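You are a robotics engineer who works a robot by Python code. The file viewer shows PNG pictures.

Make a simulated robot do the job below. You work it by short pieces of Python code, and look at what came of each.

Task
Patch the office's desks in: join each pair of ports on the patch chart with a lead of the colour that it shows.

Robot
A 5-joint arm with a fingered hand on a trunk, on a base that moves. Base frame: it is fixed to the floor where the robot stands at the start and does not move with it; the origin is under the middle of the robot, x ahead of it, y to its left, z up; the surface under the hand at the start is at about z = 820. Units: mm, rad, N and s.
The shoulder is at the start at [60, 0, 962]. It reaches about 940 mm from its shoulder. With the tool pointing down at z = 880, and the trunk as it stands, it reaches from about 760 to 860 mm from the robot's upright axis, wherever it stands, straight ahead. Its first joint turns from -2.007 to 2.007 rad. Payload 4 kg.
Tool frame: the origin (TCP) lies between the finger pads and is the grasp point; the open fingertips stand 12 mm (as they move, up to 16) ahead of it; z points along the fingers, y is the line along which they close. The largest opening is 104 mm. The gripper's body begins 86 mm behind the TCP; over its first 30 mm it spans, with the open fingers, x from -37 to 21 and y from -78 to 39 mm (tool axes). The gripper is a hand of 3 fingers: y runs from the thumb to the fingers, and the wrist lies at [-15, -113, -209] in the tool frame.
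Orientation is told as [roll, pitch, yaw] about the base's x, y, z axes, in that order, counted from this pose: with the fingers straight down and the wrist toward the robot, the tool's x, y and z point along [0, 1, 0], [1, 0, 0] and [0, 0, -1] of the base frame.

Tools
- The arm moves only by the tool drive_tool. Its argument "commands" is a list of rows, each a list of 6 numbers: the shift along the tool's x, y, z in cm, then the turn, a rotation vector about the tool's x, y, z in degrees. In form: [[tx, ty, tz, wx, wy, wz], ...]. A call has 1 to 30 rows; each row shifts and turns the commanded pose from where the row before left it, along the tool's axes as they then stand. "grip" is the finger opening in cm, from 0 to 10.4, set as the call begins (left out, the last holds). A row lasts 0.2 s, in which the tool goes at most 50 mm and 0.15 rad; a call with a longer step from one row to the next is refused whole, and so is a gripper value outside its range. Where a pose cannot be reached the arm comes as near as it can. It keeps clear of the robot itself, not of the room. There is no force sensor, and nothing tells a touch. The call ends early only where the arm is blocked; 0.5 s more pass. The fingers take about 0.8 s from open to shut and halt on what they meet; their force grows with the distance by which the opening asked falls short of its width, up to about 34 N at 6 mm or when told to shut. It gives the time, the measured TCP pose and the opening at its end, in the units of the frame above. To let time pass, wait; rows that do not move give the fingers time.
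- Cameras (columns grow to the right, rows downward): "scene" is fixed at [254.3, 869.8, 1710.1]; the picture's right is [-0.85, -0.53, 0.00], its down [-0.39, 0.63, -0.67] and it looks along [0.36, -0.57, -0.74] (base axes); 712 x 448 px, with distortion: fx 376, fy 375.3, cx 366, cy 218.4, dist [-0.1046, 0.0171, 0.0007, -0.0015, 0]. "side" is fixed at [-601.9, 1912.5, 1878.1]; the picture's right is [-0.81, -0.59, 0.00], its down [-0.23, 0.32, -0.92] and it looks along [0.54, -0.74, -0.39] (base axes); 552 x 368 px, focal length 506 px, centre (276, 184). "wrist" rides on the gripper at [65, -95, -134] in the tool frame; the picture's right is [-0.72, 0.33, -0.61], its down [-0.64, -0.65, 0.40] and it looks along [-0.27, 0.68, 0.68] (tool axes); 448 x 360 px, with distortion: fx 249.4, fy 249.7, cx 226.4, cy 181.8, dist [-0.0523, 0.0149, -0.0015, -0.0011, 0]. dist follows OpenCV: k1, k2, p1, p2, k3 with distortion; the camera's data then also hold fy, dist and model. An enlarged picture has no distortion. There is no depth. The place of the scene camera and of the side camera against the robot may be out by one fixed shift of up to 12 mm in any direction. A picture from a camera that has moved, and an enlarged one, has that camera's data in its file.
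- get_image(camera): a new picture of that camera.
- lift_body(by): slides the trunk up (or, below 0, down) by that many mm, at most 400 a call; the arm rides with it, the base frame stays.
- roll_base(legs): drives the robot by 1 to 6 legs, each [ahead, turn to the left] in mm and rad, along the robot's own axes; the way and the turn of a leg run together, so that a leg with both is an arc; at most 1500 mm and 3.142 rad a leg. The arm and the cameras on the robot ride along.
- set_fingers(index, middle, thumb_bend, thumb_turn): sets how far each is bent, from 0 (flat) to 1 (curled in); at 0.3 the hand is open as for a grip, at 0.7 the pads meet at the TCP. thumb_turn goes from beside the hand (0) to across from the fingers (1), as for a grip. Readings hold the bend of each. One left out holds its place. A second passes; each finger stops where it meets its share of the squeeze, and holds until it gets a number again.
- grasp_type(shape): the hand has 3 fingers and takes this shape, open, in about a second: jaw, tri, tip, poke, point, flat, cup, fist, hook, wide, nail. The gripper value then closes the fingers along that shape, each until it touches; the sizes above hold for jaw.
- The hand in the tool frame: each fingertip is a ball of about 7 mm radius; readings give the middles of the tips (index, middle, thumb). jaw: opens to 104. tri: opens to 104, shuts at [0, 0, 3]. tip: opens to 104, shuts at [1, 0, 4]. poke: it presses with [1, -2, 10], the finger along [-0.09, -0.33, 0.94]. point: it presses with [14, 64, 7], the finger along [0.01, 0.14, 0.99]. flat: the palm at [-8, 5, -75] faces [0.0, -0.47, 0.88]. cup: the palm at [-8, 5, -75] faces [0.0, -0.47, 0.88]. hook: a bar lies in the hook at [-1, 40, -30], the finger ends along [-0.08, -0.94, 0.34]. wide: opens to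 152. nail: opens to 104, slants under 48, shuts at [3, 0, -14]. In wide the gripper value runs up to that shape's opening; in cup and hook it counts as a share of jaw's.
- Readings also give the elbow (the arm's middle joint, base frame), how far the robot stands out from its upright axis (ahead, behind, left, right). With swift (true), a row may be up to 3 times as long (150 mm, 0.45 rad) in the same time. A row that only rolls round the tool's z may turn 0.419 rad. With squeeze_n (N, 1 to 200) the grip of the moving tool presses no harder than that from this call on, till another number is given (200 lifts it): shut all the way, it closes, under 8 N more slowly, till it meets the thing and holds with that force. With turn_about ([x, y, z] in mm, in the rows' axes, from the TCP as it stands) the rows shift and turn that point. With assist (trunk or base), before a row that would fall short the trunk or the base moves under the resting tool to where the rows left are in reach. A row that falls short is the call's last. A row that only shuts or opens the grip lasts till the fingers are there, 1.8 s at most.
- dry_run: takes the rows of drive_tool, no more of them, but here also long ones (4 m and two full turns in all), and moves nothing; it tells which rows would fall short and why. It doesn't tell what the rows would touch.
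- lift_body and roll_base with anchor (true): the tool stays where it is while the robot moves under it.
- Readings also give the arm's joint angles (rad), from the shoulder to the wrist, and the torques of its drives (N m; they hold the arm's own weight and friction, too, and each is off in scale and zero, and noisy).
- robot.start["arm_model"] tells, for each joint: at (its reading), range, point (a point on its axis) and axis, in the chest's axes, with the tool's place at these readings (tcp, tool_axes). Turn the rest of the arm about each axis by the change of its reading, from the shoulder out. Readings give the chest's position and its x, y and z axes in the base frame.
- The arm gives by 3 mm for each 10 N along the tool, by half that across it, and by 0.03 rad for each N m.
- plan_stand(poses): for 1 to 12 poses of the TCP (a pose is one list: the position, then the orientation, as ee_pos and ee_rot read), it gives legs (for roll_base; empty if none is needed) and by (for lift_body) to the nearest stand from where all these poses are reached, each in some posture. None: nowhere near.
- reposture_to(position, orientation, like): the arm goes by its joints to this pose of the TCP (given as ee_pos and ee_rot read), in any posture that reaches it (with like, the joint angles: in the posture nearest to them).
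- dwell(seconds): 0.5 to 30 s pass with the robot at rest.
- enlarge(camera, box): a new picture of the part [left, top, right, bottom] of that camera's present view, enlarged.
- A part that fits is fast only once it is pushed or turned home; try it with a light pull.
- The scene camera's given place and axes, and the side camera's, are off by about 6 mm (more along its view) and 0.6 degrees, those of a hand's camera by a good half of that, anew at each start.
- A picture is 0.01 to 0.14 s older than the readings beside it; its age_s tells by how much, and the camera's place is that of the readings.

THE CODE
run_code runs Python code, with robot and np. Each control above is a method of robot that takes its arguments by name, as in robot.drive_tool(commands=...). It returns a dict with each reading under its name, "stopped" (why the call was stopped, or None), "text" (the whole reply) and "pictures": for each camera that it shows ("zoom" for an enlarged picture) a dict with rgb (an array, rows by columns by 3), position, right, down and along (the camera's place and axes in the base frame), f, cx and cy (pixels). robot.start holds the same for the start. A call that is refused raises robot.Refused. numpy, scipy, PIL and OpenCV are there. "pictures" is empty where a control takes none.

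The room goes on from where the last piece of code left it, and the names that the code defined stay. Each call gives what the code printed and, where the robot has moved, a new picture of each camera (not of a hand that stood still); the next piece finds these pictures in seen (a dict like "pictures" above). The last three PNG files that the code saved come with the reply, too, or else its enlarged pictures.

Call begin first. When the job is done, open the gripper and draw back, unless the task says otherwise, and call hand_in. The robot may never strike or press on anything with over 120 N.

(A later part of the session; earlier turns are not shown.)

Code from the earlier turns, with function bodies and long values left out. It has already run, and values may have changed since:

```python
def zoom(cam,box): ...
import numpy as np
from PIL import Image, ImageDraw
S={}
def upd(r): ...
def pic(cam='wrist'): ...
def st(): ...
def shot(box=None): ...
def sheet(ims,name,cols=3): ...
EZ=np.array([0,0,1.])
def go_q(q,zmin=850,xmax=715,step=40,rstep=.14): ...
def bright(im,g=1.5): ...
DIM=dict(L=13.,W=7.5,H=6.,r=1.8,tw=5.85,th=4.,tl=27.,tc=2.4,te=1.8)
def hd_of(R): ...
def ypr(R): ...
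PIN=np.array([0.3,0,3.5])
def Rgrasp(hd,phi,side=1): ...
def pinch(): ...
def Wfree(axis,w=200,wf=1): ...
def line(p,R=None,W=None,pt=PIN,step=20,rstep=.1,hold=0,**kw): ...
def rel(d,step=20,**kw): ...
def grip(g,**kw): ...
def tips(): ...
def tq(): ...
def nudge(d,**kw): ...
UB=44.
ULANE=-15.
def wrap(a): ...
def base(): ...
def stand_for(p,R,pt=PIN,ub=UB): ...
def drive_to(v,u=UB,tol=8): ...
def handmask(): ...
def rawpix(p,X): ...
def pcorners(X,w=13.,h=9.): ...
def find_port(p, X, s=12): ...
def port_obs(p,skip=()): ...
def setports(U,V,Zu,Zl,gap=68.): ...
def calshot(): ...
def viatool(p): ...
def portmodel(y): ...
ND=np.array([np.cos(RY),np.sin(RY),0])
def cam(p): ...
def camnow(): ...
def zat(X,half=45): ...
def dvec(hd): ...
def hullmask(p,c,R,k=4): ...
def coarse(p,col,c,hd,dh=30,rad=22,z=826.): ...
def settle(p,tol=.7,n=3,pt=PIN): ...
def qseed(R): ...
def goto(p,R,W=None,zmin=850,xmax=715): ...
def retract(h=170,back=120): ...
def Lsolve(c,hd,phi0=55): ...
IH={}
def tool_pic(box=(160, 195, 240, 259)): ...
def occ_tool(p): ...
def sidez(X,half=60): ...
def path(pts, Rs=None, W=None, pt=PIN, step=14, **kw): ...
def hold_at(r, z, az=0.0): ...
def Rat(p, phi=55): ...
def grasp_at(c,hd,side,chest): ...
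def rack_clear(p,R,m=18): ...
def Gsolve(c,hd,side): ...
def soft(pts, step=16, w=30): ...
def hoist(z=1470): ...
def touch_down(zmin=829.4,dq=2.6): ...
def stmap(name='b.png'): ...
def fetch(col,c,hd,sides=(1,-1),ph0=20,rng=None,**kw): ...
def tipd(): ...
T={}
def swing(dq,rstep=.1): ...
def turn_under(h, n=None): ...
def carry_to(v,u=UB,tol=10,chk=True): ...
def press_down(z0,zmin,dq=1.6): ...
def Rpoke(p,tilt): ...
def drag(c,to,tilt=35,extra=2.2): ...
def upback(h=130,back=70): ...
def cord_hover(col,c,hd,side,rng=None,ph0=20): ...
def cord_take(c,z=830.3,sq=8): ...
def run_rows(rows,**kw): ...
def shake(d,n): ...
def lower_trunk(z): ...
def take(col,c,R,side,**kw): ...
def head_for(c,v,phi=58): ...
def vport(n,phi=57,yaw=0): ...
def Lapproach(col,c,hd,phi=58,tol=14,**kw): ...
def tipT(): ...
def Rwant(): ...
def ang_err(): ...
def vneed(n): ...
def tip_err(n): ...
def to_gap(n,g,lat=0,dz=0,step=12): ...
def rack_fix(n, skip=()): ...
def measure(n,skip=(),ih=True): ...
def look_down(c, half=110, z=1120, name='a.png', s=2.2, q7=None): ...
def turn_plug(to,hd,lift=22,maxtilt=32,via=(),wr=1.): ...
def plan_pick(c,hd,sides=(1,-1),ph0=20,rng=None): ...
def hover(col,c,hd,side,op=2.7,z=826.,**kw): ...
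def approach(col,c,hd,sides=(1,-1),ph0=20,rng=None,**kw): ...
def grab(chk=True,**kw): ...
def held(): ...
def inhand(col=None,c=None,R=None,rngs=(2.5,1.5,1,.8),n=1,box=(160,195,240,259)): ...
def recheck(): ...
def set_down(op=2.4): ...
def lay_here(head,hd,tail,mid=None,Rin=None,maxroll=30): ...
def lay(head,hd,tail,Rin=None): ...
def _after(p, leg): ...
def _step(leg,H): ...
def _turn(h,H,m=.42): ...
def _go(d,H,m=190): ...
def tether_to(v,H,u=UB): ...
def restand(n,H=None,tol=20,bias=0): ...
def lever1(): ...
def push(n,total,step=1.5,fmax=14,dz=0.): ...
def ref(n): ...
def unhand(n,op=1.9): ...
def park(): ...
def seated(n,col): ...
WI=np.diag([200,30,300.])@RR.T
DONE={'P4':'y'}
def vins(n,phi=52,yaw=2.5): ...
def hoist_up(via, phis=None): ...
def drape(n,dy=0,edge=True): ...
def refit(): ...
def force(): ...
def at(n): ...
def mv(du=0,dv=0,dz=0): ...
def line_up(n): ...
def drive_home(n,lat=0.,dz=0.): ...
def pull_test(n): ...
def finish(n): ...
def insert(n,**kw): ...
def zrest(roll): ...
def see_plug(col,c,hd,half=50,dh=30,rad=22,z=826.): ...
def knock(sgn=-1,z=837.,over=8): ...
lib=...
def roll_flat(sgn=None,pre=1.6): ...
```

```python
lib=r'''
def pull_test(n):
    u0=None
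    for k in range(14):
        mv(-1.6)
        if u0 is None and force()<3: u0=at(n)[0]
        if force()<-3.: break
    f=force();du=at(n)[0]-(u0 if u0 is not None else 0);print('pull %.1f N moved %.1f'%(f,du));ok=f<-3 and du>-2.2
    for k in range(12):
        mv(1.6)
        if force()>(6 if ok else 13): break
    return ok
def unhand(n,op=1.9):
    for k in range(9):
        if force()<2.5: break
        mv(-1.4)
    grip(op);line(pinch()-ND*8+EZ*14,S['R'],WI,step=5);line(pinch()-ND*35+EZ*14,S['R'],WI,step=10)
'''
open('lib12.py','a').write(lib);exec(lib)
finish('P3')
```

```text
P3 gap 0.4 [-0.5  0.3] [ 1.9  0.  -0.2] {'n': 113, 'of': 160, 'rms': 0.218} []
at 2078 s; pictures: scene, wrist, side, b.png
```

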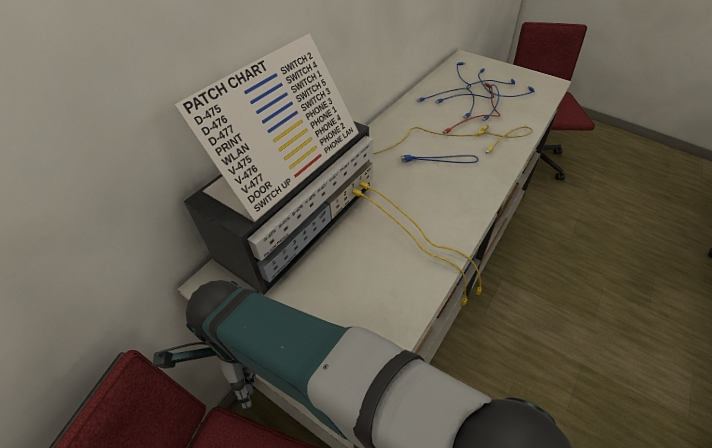

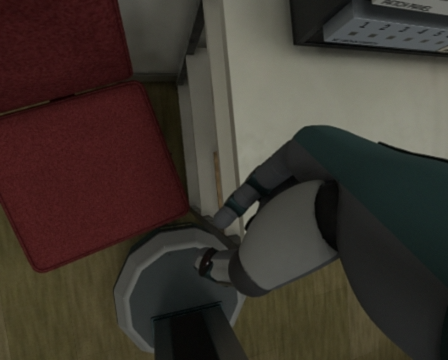

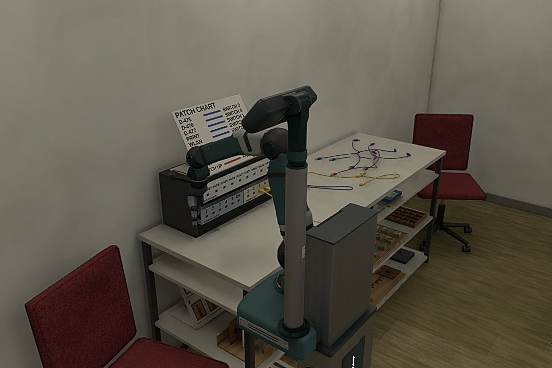

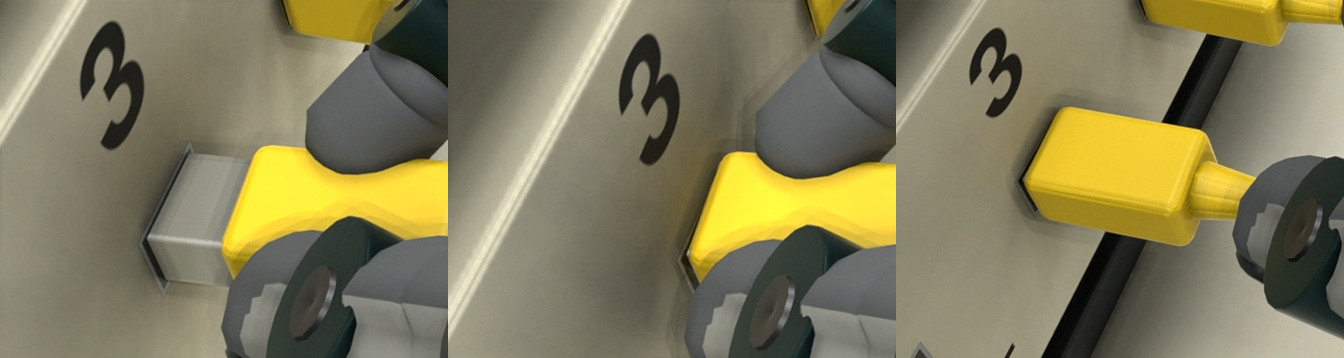

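```python
import glob, inspect
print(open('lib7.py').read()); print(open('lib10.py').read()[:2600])
import dis
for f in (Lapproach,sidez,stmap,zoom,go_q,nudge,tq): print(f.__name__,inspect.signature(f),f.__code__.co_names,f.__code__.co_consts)
st();print(base(),DONE)
Image.fromarray(bright(pic('scene')['rgb'])).resize((1424,896),Image.LANCZOS).save('a.png')
Image.fromarray(bright(pic('side')['rgb'])).resize((1104,736),Image.LANCZOS).save('b.png')
```

```text
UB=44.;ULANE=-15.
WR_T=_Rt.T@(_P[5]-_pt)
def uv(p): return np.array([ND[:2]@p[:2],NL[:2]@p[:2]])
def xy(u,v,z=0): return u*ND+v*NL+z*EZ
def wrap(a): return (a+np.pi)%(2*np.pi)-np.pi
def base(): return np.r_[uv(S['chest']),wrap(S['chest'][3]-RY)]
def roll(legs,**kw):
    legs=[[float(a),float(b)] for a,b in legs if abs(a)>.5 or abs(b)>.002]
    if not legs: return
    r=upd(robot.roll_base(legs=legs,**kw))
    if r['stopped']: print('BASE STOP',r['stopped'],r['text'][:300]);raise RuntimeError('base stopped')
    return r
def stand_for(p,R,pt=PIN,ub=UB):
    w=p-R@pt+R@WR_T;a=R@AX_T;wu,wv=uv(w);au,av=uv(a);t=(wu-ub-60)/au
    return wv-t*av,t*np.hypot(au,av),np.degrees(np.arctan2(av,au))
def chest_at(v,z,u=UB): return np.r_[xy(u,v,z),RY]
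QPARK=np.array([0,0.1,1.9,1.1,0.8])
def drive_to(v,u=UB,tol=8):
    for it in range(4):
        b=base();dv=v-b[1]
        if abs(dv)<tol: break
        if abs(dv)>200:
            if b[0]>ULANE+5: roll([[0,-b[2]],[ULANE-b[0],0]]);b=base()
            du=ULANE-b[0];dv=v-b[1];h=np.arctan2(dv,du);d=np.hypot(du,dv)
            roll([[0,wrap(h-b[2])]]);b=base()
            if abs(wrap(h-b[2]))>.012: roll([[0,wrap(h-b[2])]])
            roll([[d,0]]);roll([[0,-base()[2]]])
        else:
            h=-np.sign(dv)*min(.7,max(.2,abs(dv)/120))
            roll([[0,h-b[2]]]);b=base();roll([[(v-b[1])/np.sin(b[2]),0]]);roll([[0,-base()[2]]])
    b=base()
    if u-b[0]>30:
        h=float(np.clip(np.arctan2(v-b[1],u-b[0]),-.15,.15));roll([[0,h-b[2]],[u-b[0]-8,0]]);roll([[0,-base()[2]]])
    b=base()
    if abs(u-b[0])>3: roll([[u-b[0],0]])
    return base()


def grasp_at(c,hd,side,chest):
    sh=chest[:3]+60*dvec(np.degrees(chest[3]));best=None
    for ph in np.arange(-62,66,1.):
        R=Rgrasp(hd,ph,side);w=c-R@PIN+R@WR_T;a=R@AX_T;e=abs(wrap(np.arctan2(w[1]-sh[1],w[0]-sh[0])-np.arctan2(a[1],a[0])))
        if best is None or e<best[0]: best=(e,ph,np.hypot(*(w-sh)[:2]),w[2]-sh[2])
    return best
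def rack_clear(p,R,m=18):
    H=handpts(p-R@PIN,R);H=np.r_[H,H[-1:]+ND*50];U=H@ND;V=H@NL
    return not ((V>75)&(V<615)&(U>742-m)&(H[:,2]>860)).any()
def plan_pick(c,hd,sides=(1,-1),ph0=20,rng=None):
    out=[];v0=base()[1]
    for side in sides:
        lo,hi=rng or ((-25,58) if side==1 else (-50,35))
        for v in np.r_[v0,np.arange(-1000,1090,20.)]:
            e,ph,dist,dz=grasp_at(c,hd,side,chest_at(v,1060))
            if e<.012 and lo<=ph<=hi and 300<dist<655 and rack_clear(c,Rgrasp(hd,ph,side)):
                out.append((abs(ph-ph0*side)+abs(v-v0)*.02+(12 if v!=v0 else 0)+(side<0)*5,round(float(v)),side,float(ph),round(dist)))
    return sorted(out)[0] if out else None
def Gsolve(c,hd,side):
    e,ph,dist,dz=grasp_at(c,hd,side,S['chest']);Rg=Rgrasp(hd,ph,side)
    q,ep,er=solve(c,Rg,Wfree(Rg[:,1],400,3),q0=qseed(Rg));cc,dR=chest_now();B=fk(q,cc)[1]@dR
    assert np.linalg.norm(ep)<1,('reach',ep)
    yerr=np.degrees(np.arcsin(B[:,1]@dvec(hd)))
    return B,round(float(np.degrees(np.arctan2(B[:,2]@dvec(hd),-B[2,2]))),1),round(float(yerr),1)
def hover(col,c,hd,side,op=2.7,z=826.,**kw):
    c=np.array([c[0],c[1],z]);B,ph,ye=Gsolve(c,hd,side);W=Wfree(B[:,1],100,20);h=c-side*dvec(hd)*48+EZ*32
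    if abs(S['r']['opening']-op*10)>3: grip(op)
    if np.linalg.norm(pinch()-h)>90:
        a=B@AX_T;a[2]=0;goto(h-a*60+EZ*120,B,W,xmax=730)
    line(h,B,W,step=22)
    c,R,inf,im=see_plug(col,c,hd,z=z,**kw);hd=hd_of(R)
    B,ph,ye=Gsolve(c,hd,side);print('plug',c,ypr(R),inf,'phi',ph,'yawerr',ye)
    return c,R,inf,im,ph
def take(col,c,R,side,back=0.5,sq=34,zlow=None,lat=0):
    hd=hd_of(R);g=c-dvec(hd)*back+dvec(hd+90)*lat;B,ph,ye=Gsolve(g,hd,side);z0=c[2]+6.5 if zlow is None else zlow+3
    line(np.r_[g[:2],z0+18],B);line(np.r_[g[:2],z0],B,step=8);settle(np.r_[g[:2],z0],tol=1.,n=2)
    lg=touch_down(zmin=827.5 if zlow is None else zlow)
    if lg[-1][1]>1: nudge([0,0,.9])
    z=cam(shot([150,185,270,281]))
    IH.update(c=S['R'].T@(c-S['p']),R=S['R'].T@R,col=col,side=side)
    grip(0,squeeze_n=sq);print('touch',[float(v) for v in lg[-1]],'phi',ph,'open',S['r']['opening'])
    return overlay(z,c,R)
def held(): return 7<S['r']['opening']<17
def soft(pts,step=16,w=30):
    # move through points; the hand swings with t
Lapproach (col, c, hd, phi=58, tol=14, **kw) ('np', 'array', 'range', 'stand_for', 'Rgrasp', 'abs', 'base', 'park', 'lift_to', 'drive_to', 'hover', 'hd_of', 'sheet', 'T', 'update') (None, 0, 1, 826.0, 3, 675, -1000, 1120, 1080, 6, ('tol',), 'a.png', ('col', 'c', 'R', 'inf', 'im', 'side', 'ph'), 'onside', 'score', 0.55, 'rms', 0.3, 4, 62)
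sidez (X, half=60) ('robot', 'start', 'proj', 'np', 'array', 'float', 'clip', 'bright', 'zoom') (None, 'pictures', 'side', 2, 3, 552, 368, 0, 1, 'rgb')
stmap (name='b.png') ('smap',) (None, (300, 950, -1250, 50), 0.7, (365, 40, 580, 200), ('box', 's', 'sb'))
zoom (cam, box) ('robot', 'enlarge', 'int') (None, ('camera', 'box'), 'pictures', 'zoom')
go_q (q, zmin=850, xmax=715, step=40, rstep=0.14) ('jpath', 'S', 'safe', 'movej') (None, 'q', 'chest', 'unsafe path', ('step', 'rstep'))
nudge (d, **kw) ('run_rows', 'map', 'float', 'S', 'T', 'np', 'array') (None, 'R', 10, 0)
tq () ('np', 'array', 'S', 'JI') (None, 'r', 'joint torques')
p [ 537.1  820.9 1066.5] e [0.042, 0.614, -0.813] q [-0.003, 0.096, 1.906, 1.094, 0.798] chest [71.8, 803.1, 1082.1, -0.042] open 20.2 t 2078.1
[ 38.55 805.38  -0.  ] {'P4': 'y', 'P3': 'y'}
at 2078 s; pictures: a.png, b.png
```

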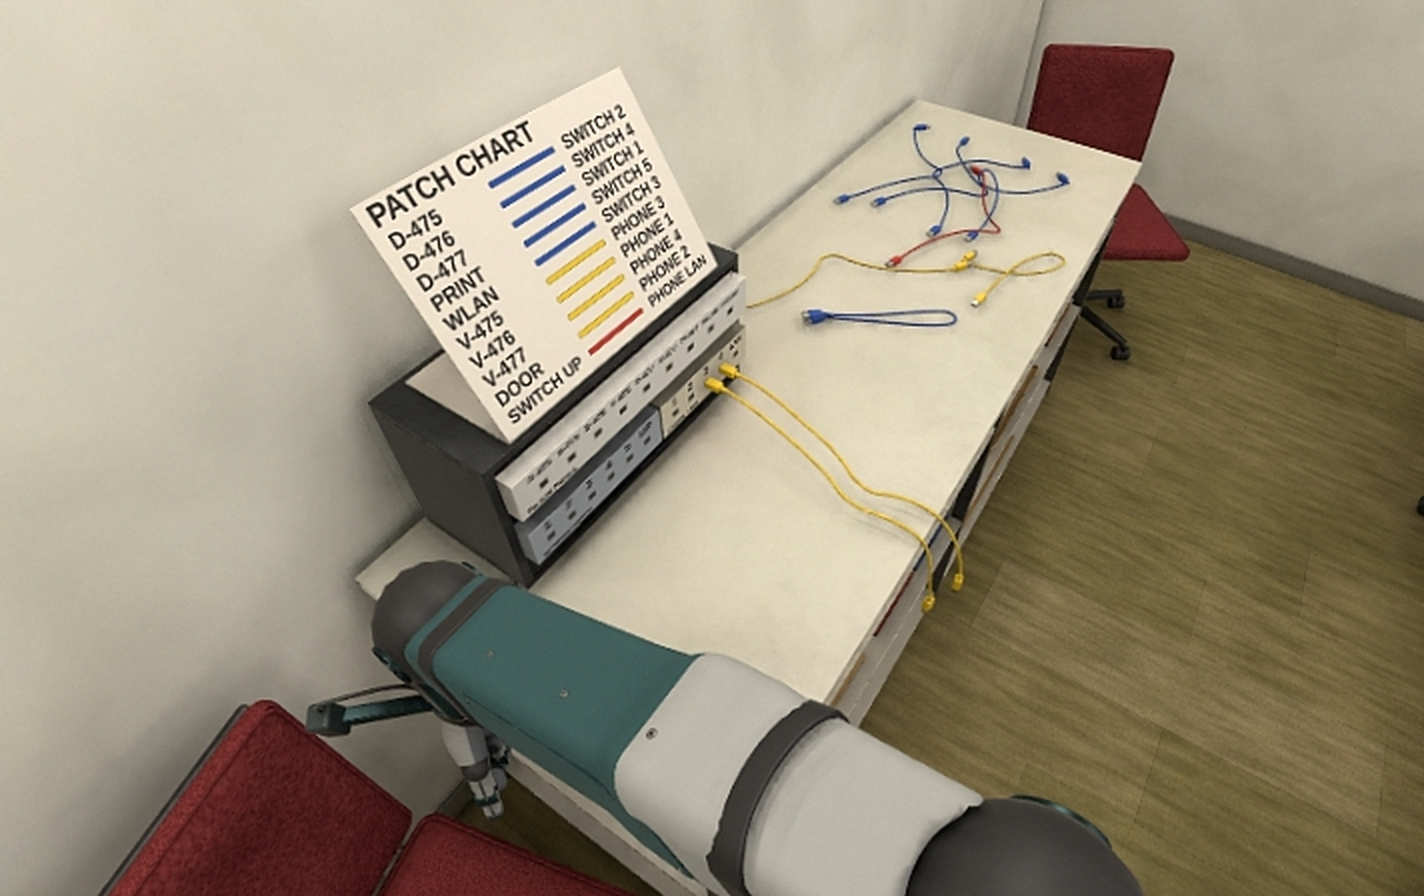

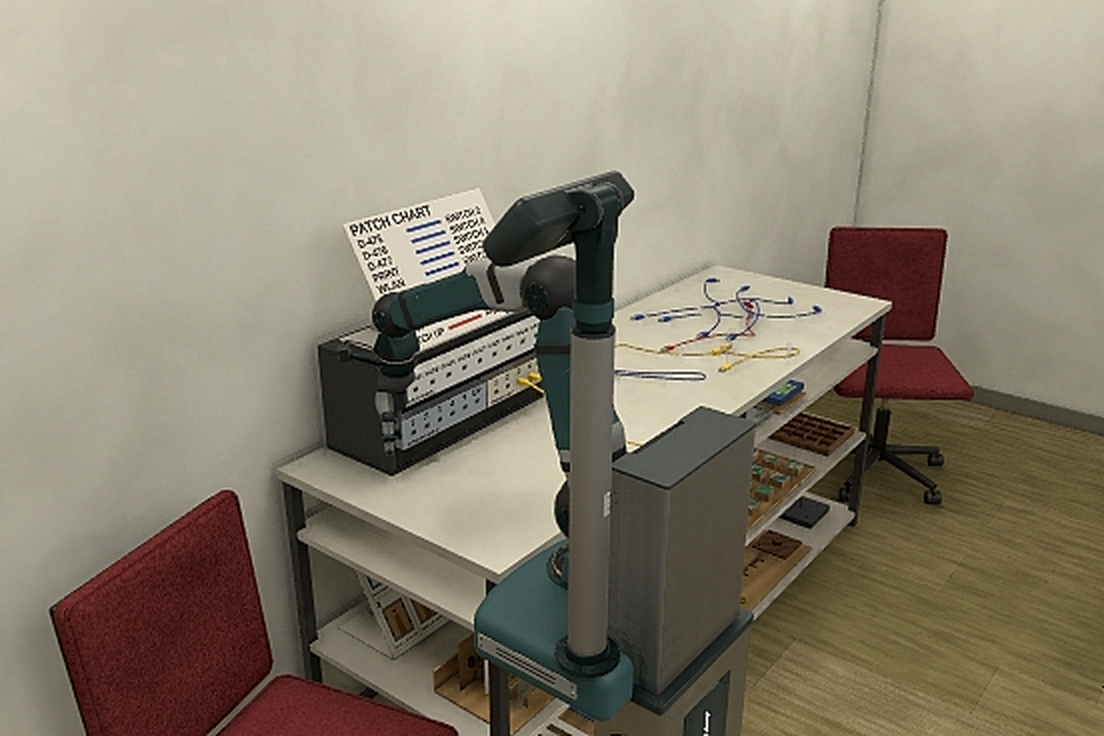

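```python
stmap('b.png')
Lapproach('y',(483,-365),85,phi=58,dh=25,rad=25);print(base())
```

```text
Traceback (most recent call last):
  File "code116", line 2, in <module>
    Lapproach('y',(483,-365),85,phi=58,dh=25,rad=25);print(base())
    ~~~~~~~~~^^^^^^^^^^^^^^^^^^^^^^^^^^^^^^^^^^^^^^^
  File "code79", line 17, in Lapproach
    if abs(v-base()[1])>(tol if it==0 else 0): park();lift_to(1080);drive_to(v,tol=6)
                                                                    ~~~~~~~~^^^^^^^^^
Refused: 1612.893257884492 is not a number from -1500 to 1500
at 2085 s; pictures: scene, wrist, side, b.png
```

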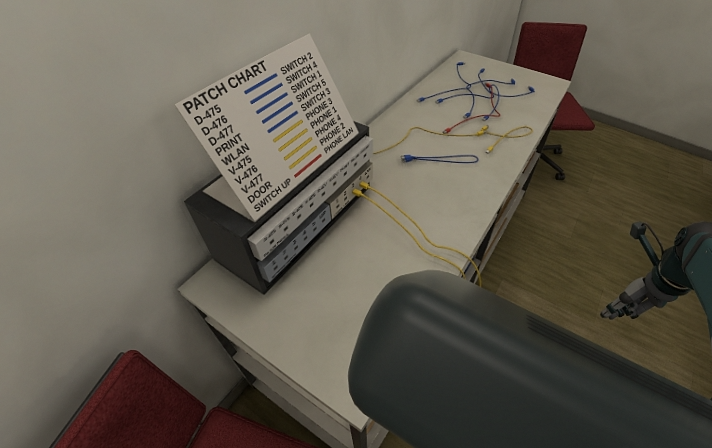

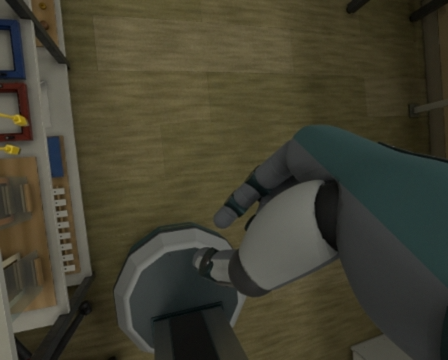

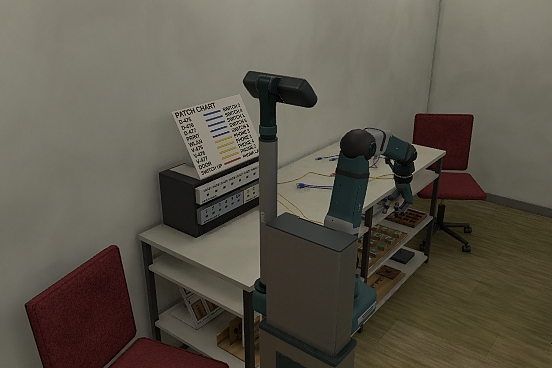

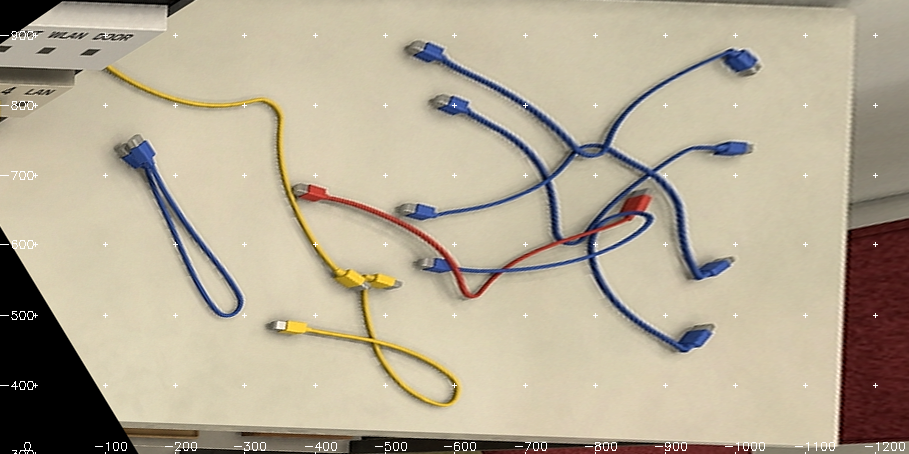

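```python
src13='''
def roll(legs,**kw):
    L=[]
    for a,b in legs:
        if abs(a)>.5 or abs(b)>.002:
            n=int(np.ceil(abs(a)/1400)) or 1;L+=[[float(a)/n,float(b)/n]]*n
    if not L: return
    r=upd(robot.roll_base(legs=L,**kw))
    if r['stopped']: print('BASE STOP',r['stopped'],r['text'][:300]);raise RuntimeError('base stopped')
    return r
def drive_to(v,u=UB,tol=8):
    for it in range(4):
        b=base();dv=v-b[1]
        if abs(dv)<tol: break
        if abs(dv)>200:
            if b[0]>ULANE+12: roll([[0,-b[2]],[ULANE-b[0],0]]);b=base()
            for k in range(3):
                b=base();du=ULANE-b[0];dv=v-b[1]
                if k and abs(dv)<60: break
                h=np.arctan2(dv,du);d=np.hypot(du,dv)
                roll([[0,wrap(h-b[2])]]);b=base()
                if abs(wrap(h-b[2]))>.012: roll([[0,wrap(h-b[2])]])
                roll([[d if d<1000 else d/2,0]])
            roll([[0,-base()[2]]])
        else:
            h=-np.sign(dv)*min(.7,max(.2,abs(dv)/120))
            roll([[0,h-b[2]]]);b=base();roll([[(v-b[1])/np.sin(b[2]),0]]);roll([[0,-base()[2]]])
    b=base()
    if abs(b[2])>.015: roll([[0,-b[2]]]);b=base()
    if u-b[0]>30:
        h=float(np.clip(np.arctan2(v-b[1],u-b[0]),-.15,.15));roll([[0,h-b[2]],[u-b[0]-8,0]]);roll([[0,-base()[2]]])
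    b=base()
    if abs(u-b[0])>3: roll([[u-b[0],0]])
    return base()
'''
open('lib13.py','w').write(src13);exec(src13)
print(base())
Lapproach('y',(483,-365),85,phi=58,dh=25,rad=25);print(base())
```

```text
[-15.26 804.46  -1.57]
plug [ 478.92 -371.12  826.85] [81.4  1.6  2.4] {'n': 140, 'of': 152, 'rms': 0.151, 'score': 0.88, 'onside': False, 'q': 0.028, 'roll': 2.4} phi 74.2 yawerr 0.0
plug [ 478.7  -370.48  826.85] [81.5  2.   2.4] {'n': 153, 'of': 154, 'rms': 0.154, 'score': 0.94, 'onside': False, 'q': 0.024, 'roll': 2.4} phi 57.2 yawerr -0.0
[  43.27 -758.16   -0.  ]
at 2129 s; pictures: scene, wrist, side, a.png
```

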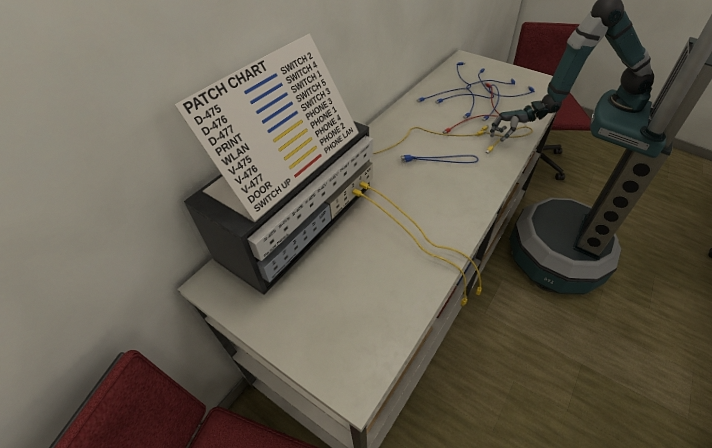

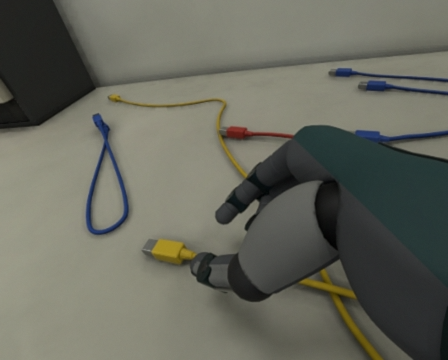

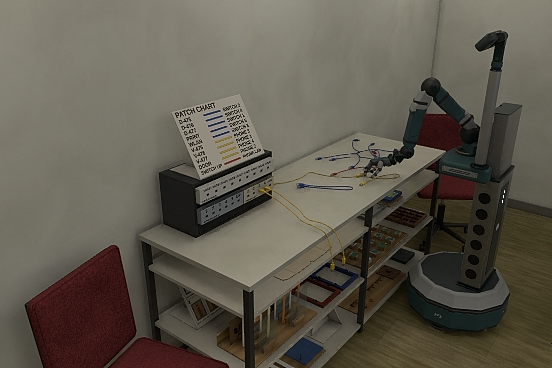

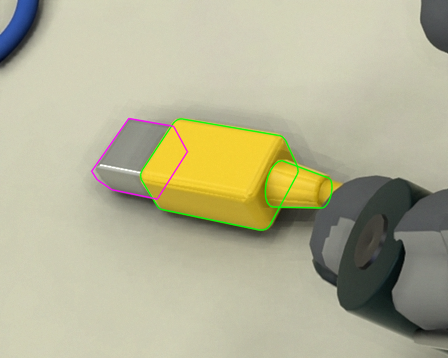

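```python
grab(op=2.7,back=4,sq=23)
hoist_up([[485,-390,900],[490,-420,1050],[500,-440,1250]]);print(refit())
Image.fromarray(sidez([500,-440,1100],110)).save('b.png')
```

```text
touch [828.7, 2.5] phi 56.4 tips 29.2
{'n': 79, 'of': 148, 'rms': 0.077, 'yaw': 2.4, 'phi': 59.4, 'roll': 0.8, 'pinch': [-2.6, 0.1, 1.2], 'tips': 25.9}
{'n': 78, 'of': 149, 'rms': 0.092, 'yaw': 0.6, 'phi': 58.4, 'roll': 2.5, 'pinch': [-2.8, -0.1, 1.1], 'tips': 25.6}
True
at 2149 s; pictures: scene, wrist, side, a.png, b.png
```

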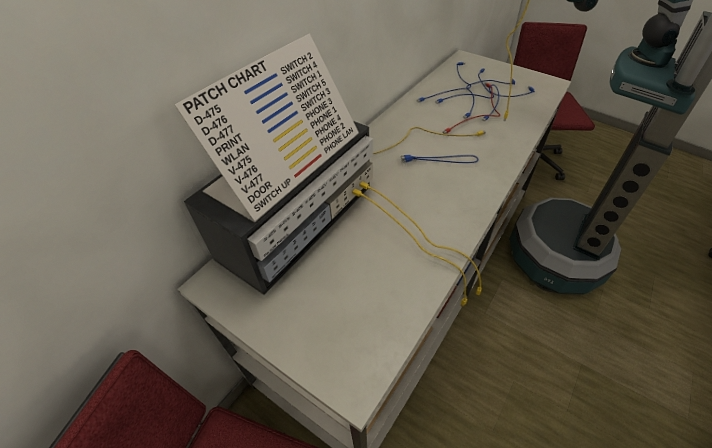

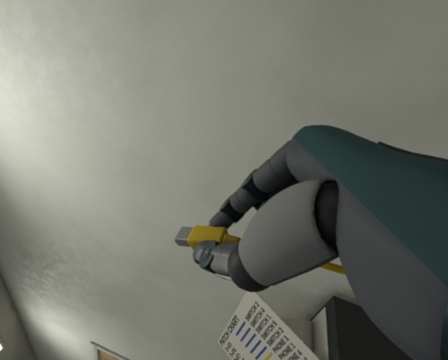

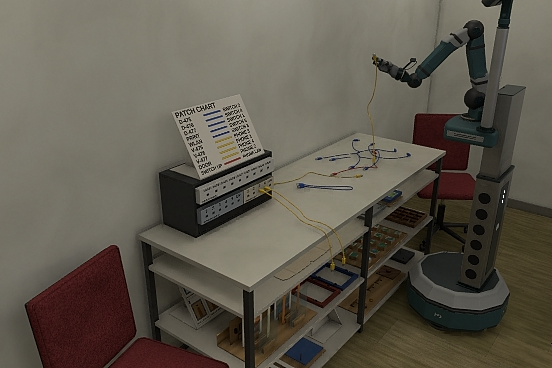

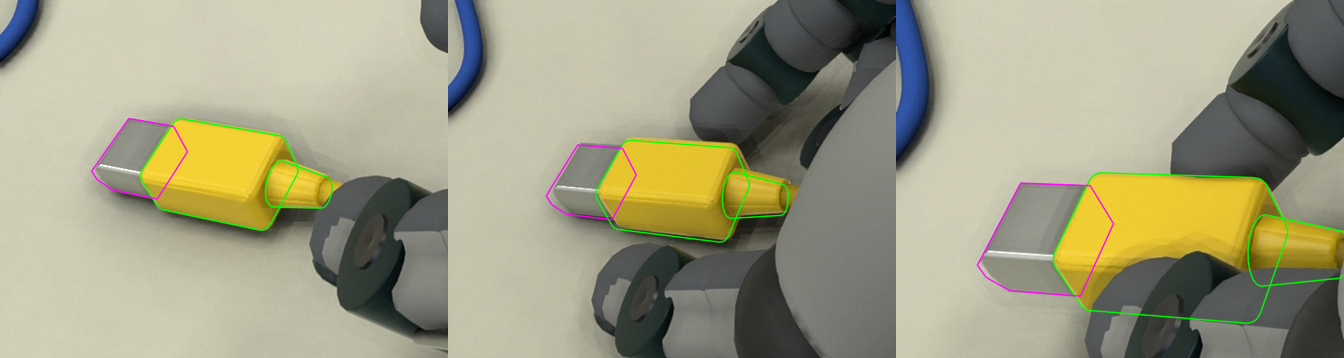

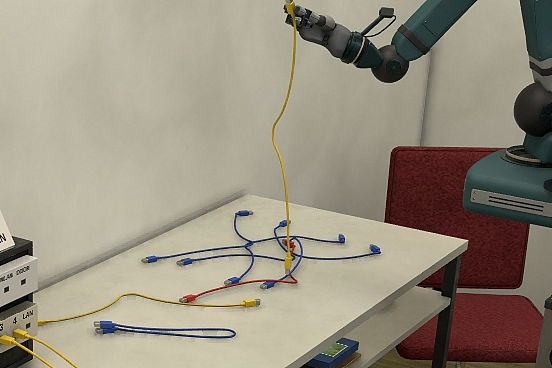

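```python
n='P2'
hold_at(585,1470);print(carry_to(vins(n)));assert refit()
drape(n);print(refit(),vneed(n),base());insert(n)
```

```text
[ 39.41 845.05  -0.  ]
{'n': 82, 'of': 148, 'rms': 0.083, 'yaw': -0.2, 'phi': 54.0, 'roll': 0.7, 'pinch': [-3.7, 0.0, 1.9], 'tips': 25.0}
{'n': 81, 'of': 154, 'rms': 0.082, 'yaw': 1.6, 'phi': 49.6, 'roll': 2.6, 'pinch': [-3.9, -0.4, 2.1], 'tips': 23.7}
True (np.float64(842.8217398047175), np.float64(641.640531295694), np.float64(-46.99215948617625)) [ 40.65 844.1    0.  ]
P2 tip [-47.16   0.43   0.61] ang [-2.4  6.2 -0.5] off [0.1 0.2 0.2] ['P2'] [77, 0.082, 1.0, 51.1, 0.4, [-3.2, 0.1, 0.6]]
P2 tip [-15.48   0.36   0.54] ang [ 0.9  3.9 -0. ] off [ 0.  -0.4  0.2] ['P2'] [85, 0.085, 1.3, 49.6, 1.4, [-2.6, -0.5, 1.3]]
P2 tip [-1.43  0.36 -2.2 ] ang [0.3 2.  0.1] off [ 0.  -0.4  0.2] [] None
-31.2/-2.9/2.1:0 -29.9/-1.7/2.8:0 -28.2/-1.0/4.1:0 -28.0/-2.4/3.9:1 -27.0/-2.9/4.0:2 -25.2/-1.9/2.7:2 -24.0/-2.9/2.9:3 -23.7/-1.3/2.4:5 -22.2/-2.3/1.0:3 -21.2/-1.3/1.8:5 -20.2/-2.4/2.5:7 -19.6/-1.0/1.6:7 -20.3/-2.3/1.3:10 -20.6/-2.1/1.5:11 -17.7/-1.6/1.6:13 | full -16.2
NOT IN
at 2235 s; pictures: scene, wrist, side, b.png
```

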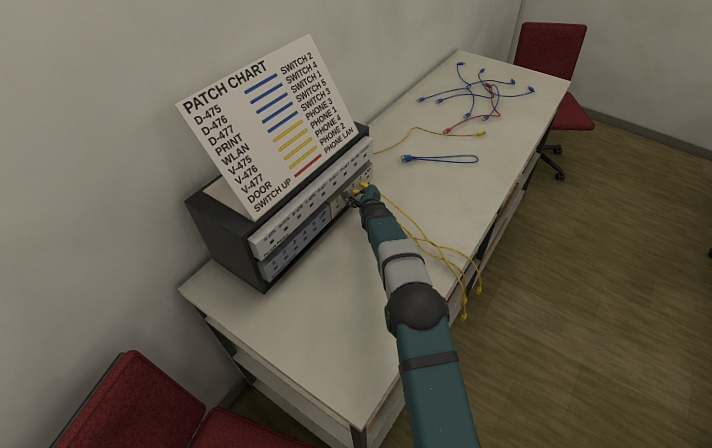

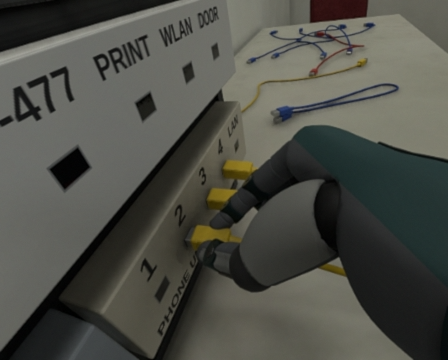

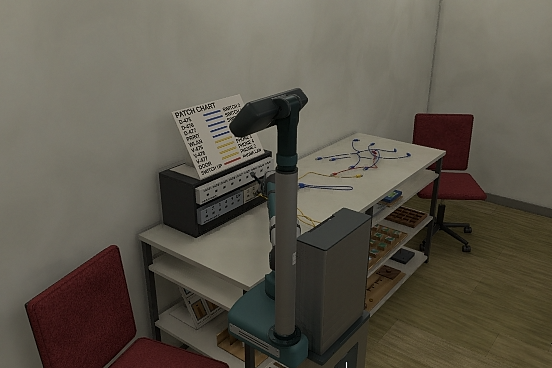

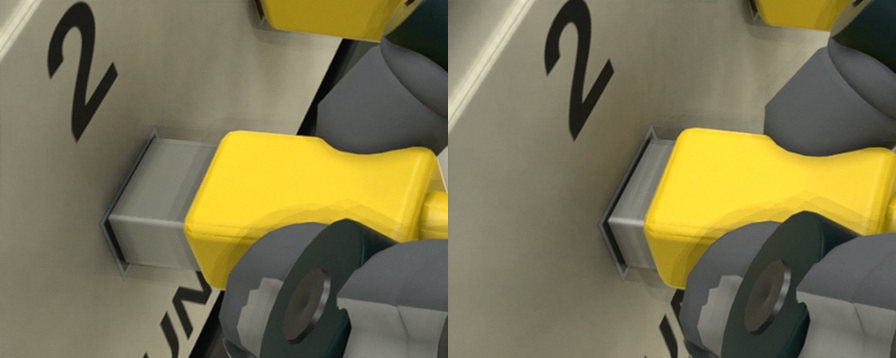

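```python
print(tipd(),at(n),force());inf,im=inhand();print(inf)
L=[]
for k in range(4):
    mv(1.3);L.append('%.1f/%.1f/%.1f:%.0f'%(*at(n),force()))
    if force()>17: break
print(L,tipd());inf,im2=inhand();print(inf)
sheet([im,im2,bright(shot([170,150,300,254])['rgb'],1.8)],'b.png')
```

```text
21.8 [-17.68  -1.62   1.56] 13.125552277676263
{'n': 51, 'of': 156, 'rms': 0.078, 'yaw': 7.0, 'phi': 47.1, 'roll': 2.1, 'pinch': [-1.2, -0.5, 1.1], 'tips': 21.8}
['-15.5/-2.5/1.3:10', '-15.5/-2.5/1.4:11', '-15.1/-2.7/1.4:13', '-15.4/-2.7/1.2:14'] 22.0
{'n': 46, 'of': 156, 'rms': 0.094, 'yaw': 6.0, 'phi': 48.8, 'roll': 4.5, 'pinch': [-1.1, -0.4, 0.7], 'tips': 22.0}
at 2238 s; pictures: scene, wrist, side, b.png
```

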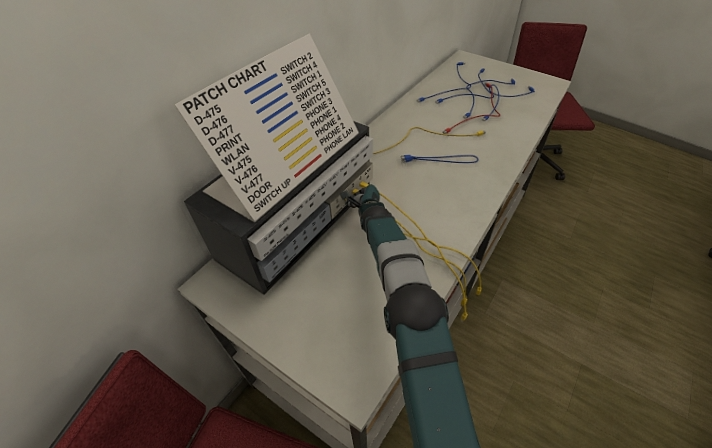

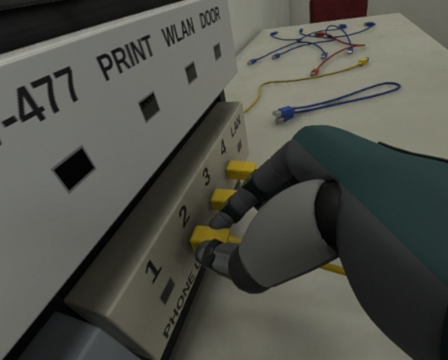

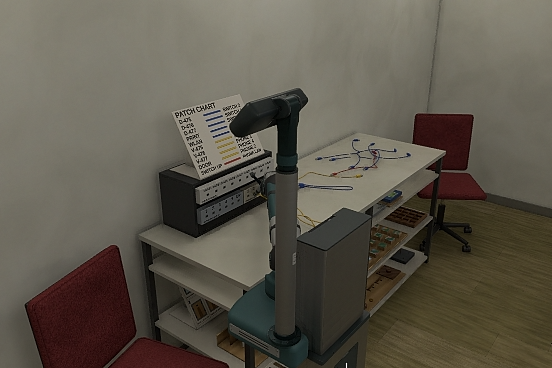

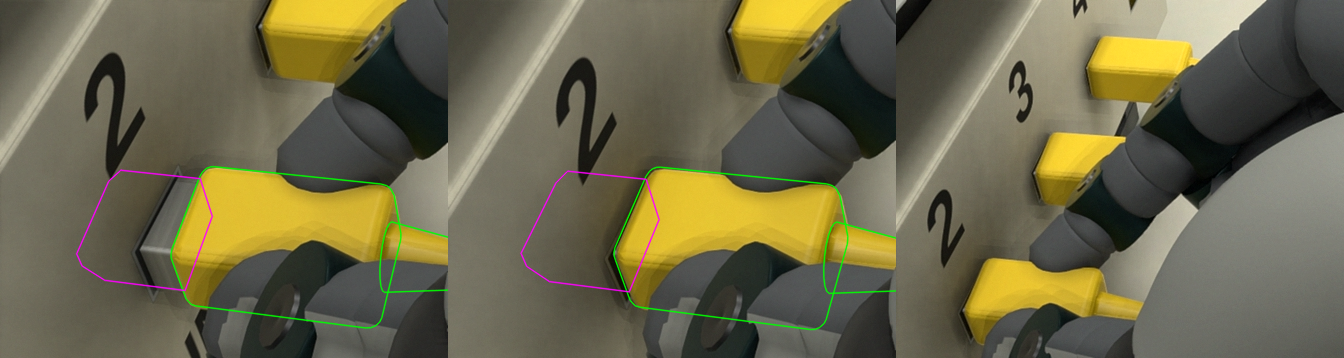

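```python
src='''
def drive_home(n,lat=0.,dz=0.):
    L=[];lg=lambda:L.append('%.1f/%.1f/%.1f:%.0f'%(*at(n),force()))
    po=IH['R'].T@(PIN-IH['c']);full=-(DIM['L']-po[0]);mouth=full-13.3
    to_gap(n,3,lat,dz,step=4);measure(n,tuple(DONE)+(n,),ih=False);to_gap(n,2,lat,dz);lg()
    for k in range(8):
        mv(1.3);lg()
        if force()>4 or at(n)[0]>mouth+4: break
    T['im_c']=bright(shot([160,205,230,261])['rgb'],1.8)
    h=po[2]-at(n)[2];m=int(np.ceil(abs(h)/1.2)) if abs(h)>.8 else 0
    for k in range(m): mv(.9 if force()<5 else 0,0,h/m);lg()
    wig=[(0,1.),(0,-2.),(0,1.),(1.2,0),(-2.4,0),(1.2,0)];hi=0
    for k in range(30):
        u=at(n)[0];f=force();hi=hi+1 if (f>11 and u>full-.6) else 0
        if not held(): break
        if u<mouth+3.5 and f>6.5:
            if not wig: break
            a,b=wig.pop(0);mv(0,a,b)
        elif f>17 or hi>=3 or u>full+3.5: break
        else: mv(1.4,0,float(np.clip(po[2]-at(n)[2],-.5,.5))*.6)
        lg()
    print(' '.join(L),'| full',round(full,1));T['im_d']=bright(shot([160,205,230,261])['rgb'],1.8);sheet([T['im_c'],T['im_d']],'b.png')
    return at(n)[0]>full-1.5 and held()
'''
open('lib13.py','a').write(src);exec(src)
T['im_d']=bright(shot([160,205,230,261])['rgb'],1.8)
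if pull_test(n): finish(n)
print(DONE)
```

```text
pull -5.1 N moved -1.1
P2 gap 0.9 [-0.1  0.2] [ 0.5 -0.8  0. ] {'n': 115, 'of': 158, 'rms': 0.235} []
{'P4': 'y', 'P3': 'y', 'P2': 'y'}
at 2254 s; pictures: scene, wrist, side, b.png
```

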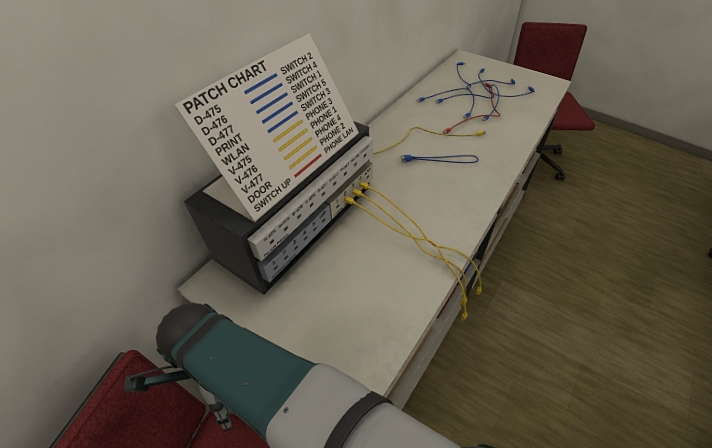

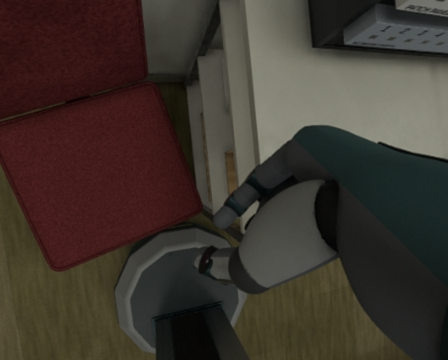

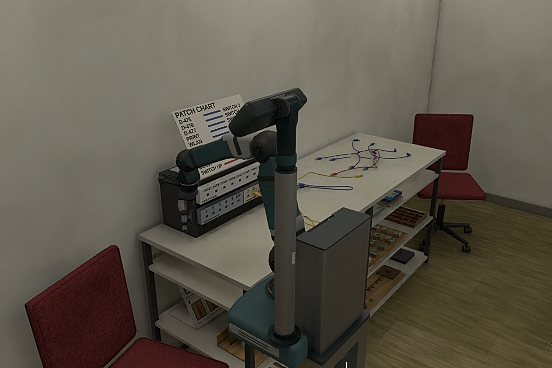

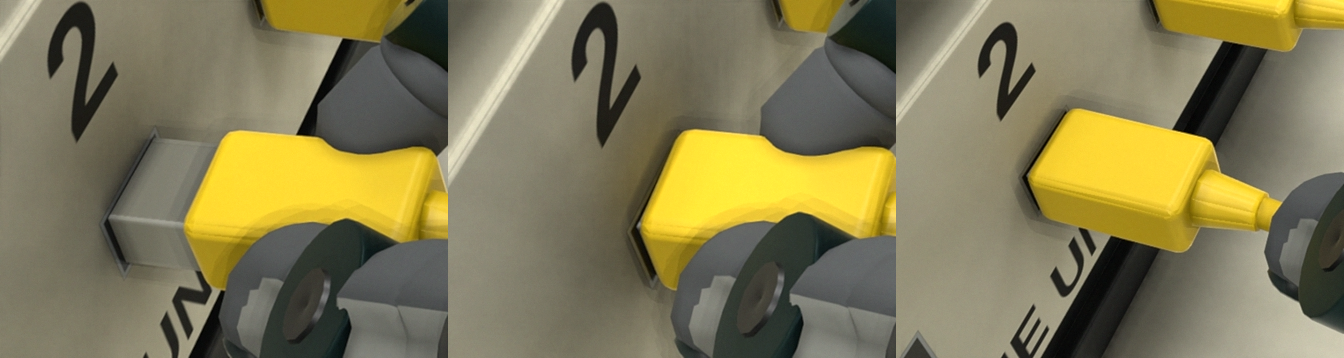

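```python
c=np.array([866,-87,826.]);print([ (ph,np.round(stand_for(c,Rgrasp(60,ph)),0)) for ph in (50,54,58)])
Lapproach('y',(866,-87),60,phi=58,dh=30,rad=28);print(base())
```

```text
[(50, array([-340.,  614.,   18.])), (54, array([-363.,  615.,   19.])), (58, array([-384.,  617.,   21.]))]
plug [865.32 -86.23 826.77] [59.9 -0.3  1.8] {'n': 148, 'of': 153, 'rms': 0.122, 'score': 0.92, 'onside': False, 'q': 0.017, 'roll': 1.8} phi 57.9 yawerr -0.0
[  44.07 -383.01   -0.  ]
at 2283 s; pictures: scene, wrist, side, a.png
```

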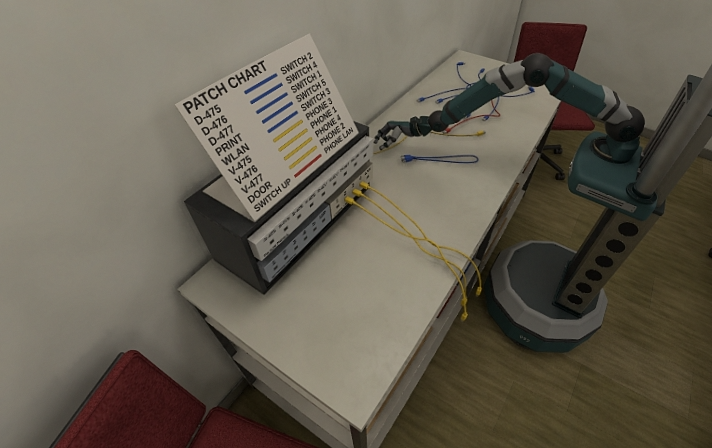

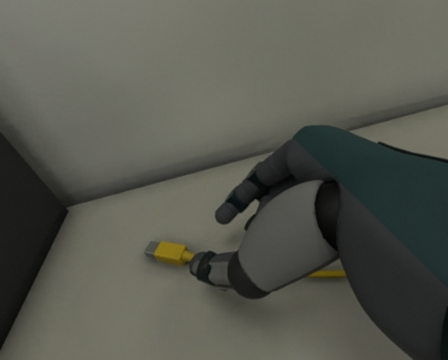

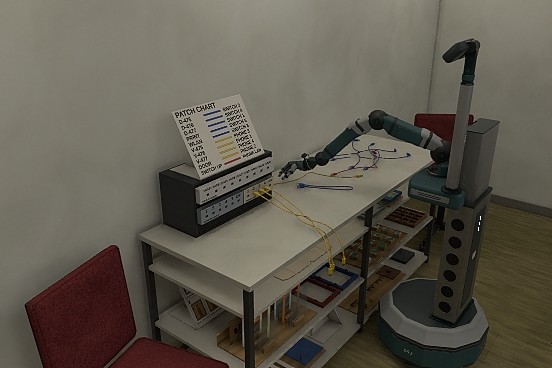

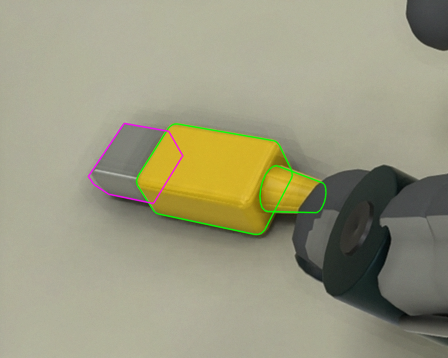

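```python
grab(op=2.7,back=3.5,sq=23)
hoist_up([[845,-100,900],[740,-200,1080],[640,-290,1280]]);print(refit())
Image.fromarray(sidez([640,-300,1100],110)).save('b.png')
```

```text
touch [828.6, 3.5] phi 57.4 tips 24.6
{'n': 79, 'of': 148, 'rms': 0.081, 'yaw': 3.0, 'phi': 58.0, 'roll': 2.0, 'pinch': [-3.6, -0.2, 2.4], 'tips': 25.6}
{'n': 82, 'of': 148, 'rms': 0.084, 'yaw': 0.8, 'phi': 56.6, 'roll': 1.1, 'pinch': [-3.9, -0.4, 1.9], 'tips': 25.6}
True
at 2303 s; pictures: scene, wrist, side, a.png, b.png
```

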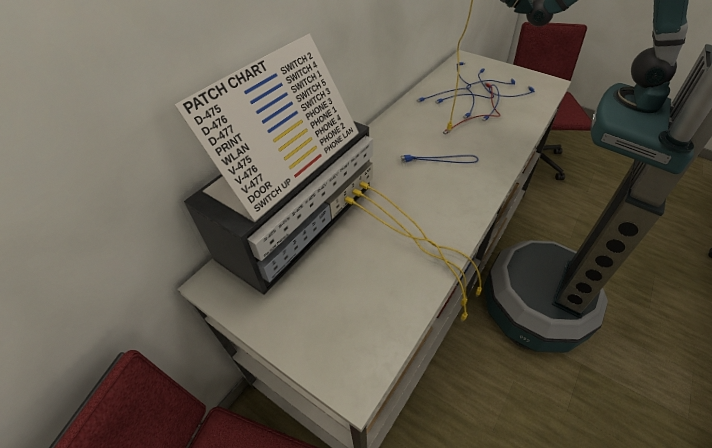

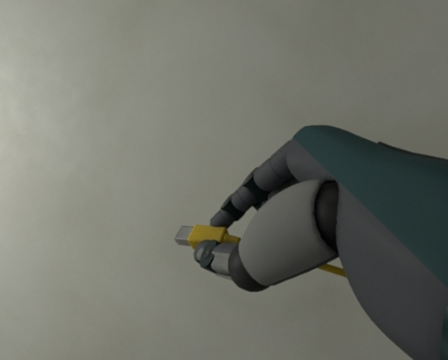

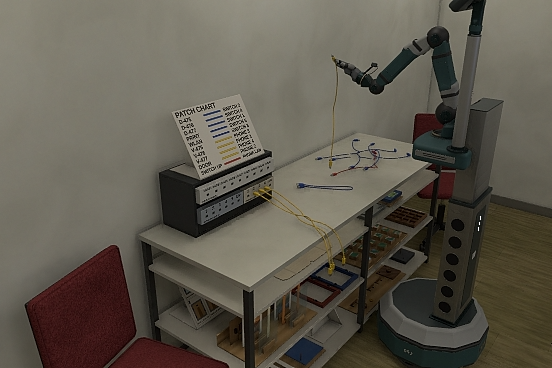

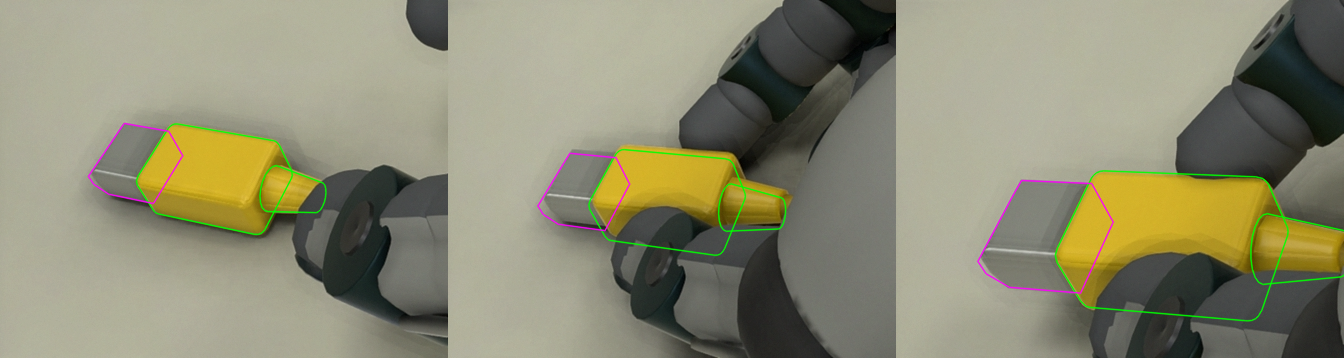

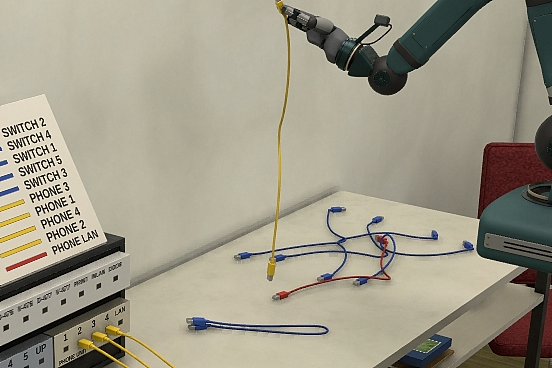

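```python
n='P1'
hold_at(585,1470);print(carry_to(vins(n)));print(refit());assert held()
drape(n,dy=35);print(refit(),vneed(n),base());insert(n)
```

```text
[ 38.52 883.65   0.  ]
{'n': 76, 'of': 150, 'rms': 0.086, 'yaw': -1.1, 'phi': 50.7, 'roll': -0.2, 'pinch': [-4.4, 0.2, 1.8], 'tips': 24.0}
True
{'n': 80, 'of': 153, 'rms': 0.081, 'yaw': 0.3, 'phi': 46.2, 'roll': 1.5, 'pinch': [-4.1, -0.3, 2.3], 'tips': 24.2}
True (np.float64(886.8733659917818), np.float64(650.6955422724327), np.float64(-47.130395495609456)) [ 37.83 883.22   0.  ]
P1 tip [-44.02  -1.51  -1.22] ang [-0.1  5.3 -1. ] off [-0.1 -1.6  0.4] ['P1'] [74, 0.083, -0.5, 48.2, 1.3, [-4.3, -0.1, 2.2]]
P1 tip [-13.89   1.35   1.48] ang [0.7 1.8 1.6] off [-0.3 -0.4 -0.5] ['P1'] [77, 0.081, 1.1, 45.6, 2.3, [-3.9, -0.3, 1.8]]
P1 tip [-13.84   1.02  -0.15] ang [-0.8 -1.4  0.5] off [-0.2  0.1 -0.6] ['P1'] [74, 0.088, 1.4, 46.1, 1.7, [-3.7, -0.5, 1.5]]
P1 tip [-3.29 -1.43  1.79] ang [ 0.  -2.9 -0.1] off [-0.2  0.1 -0.6] [] None
-33.3/-0.9/0.8:1 -31.8/-2.4/-0.1:0 -30.8/-2.7/-0.1:0 -29.0/-0.6/-0.6:4 -28.5/-0.6/-0.0:3 -27.3/-1.5/1.4:5 -26.3/0.0/0.4:6 -23.5/-1.1/1.4:7 -25.0/-2.1/-0.2:9 -22.3/-1.3/0.4:9 -22.3/-1.2/0.4:10 -21.9/-1.2/1.0:12 -21.5/-1.8/2.0:11 -20.5/-2.4/2.6:14 -18.5/-2.6/2.0:14 -18.3/-2.6/1.8:15 -18.0/-2.6/1.8:18 | full -16.5
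pull -4.1 N moved -0.9
P1 gap 6.6 [-0.3  0.3] [2.4 0.5 0.1] {'n': 114, 'of': 157, 'rms': 0.202} []
at 2401 s; pictures: scene, wrist, side, b.png
```

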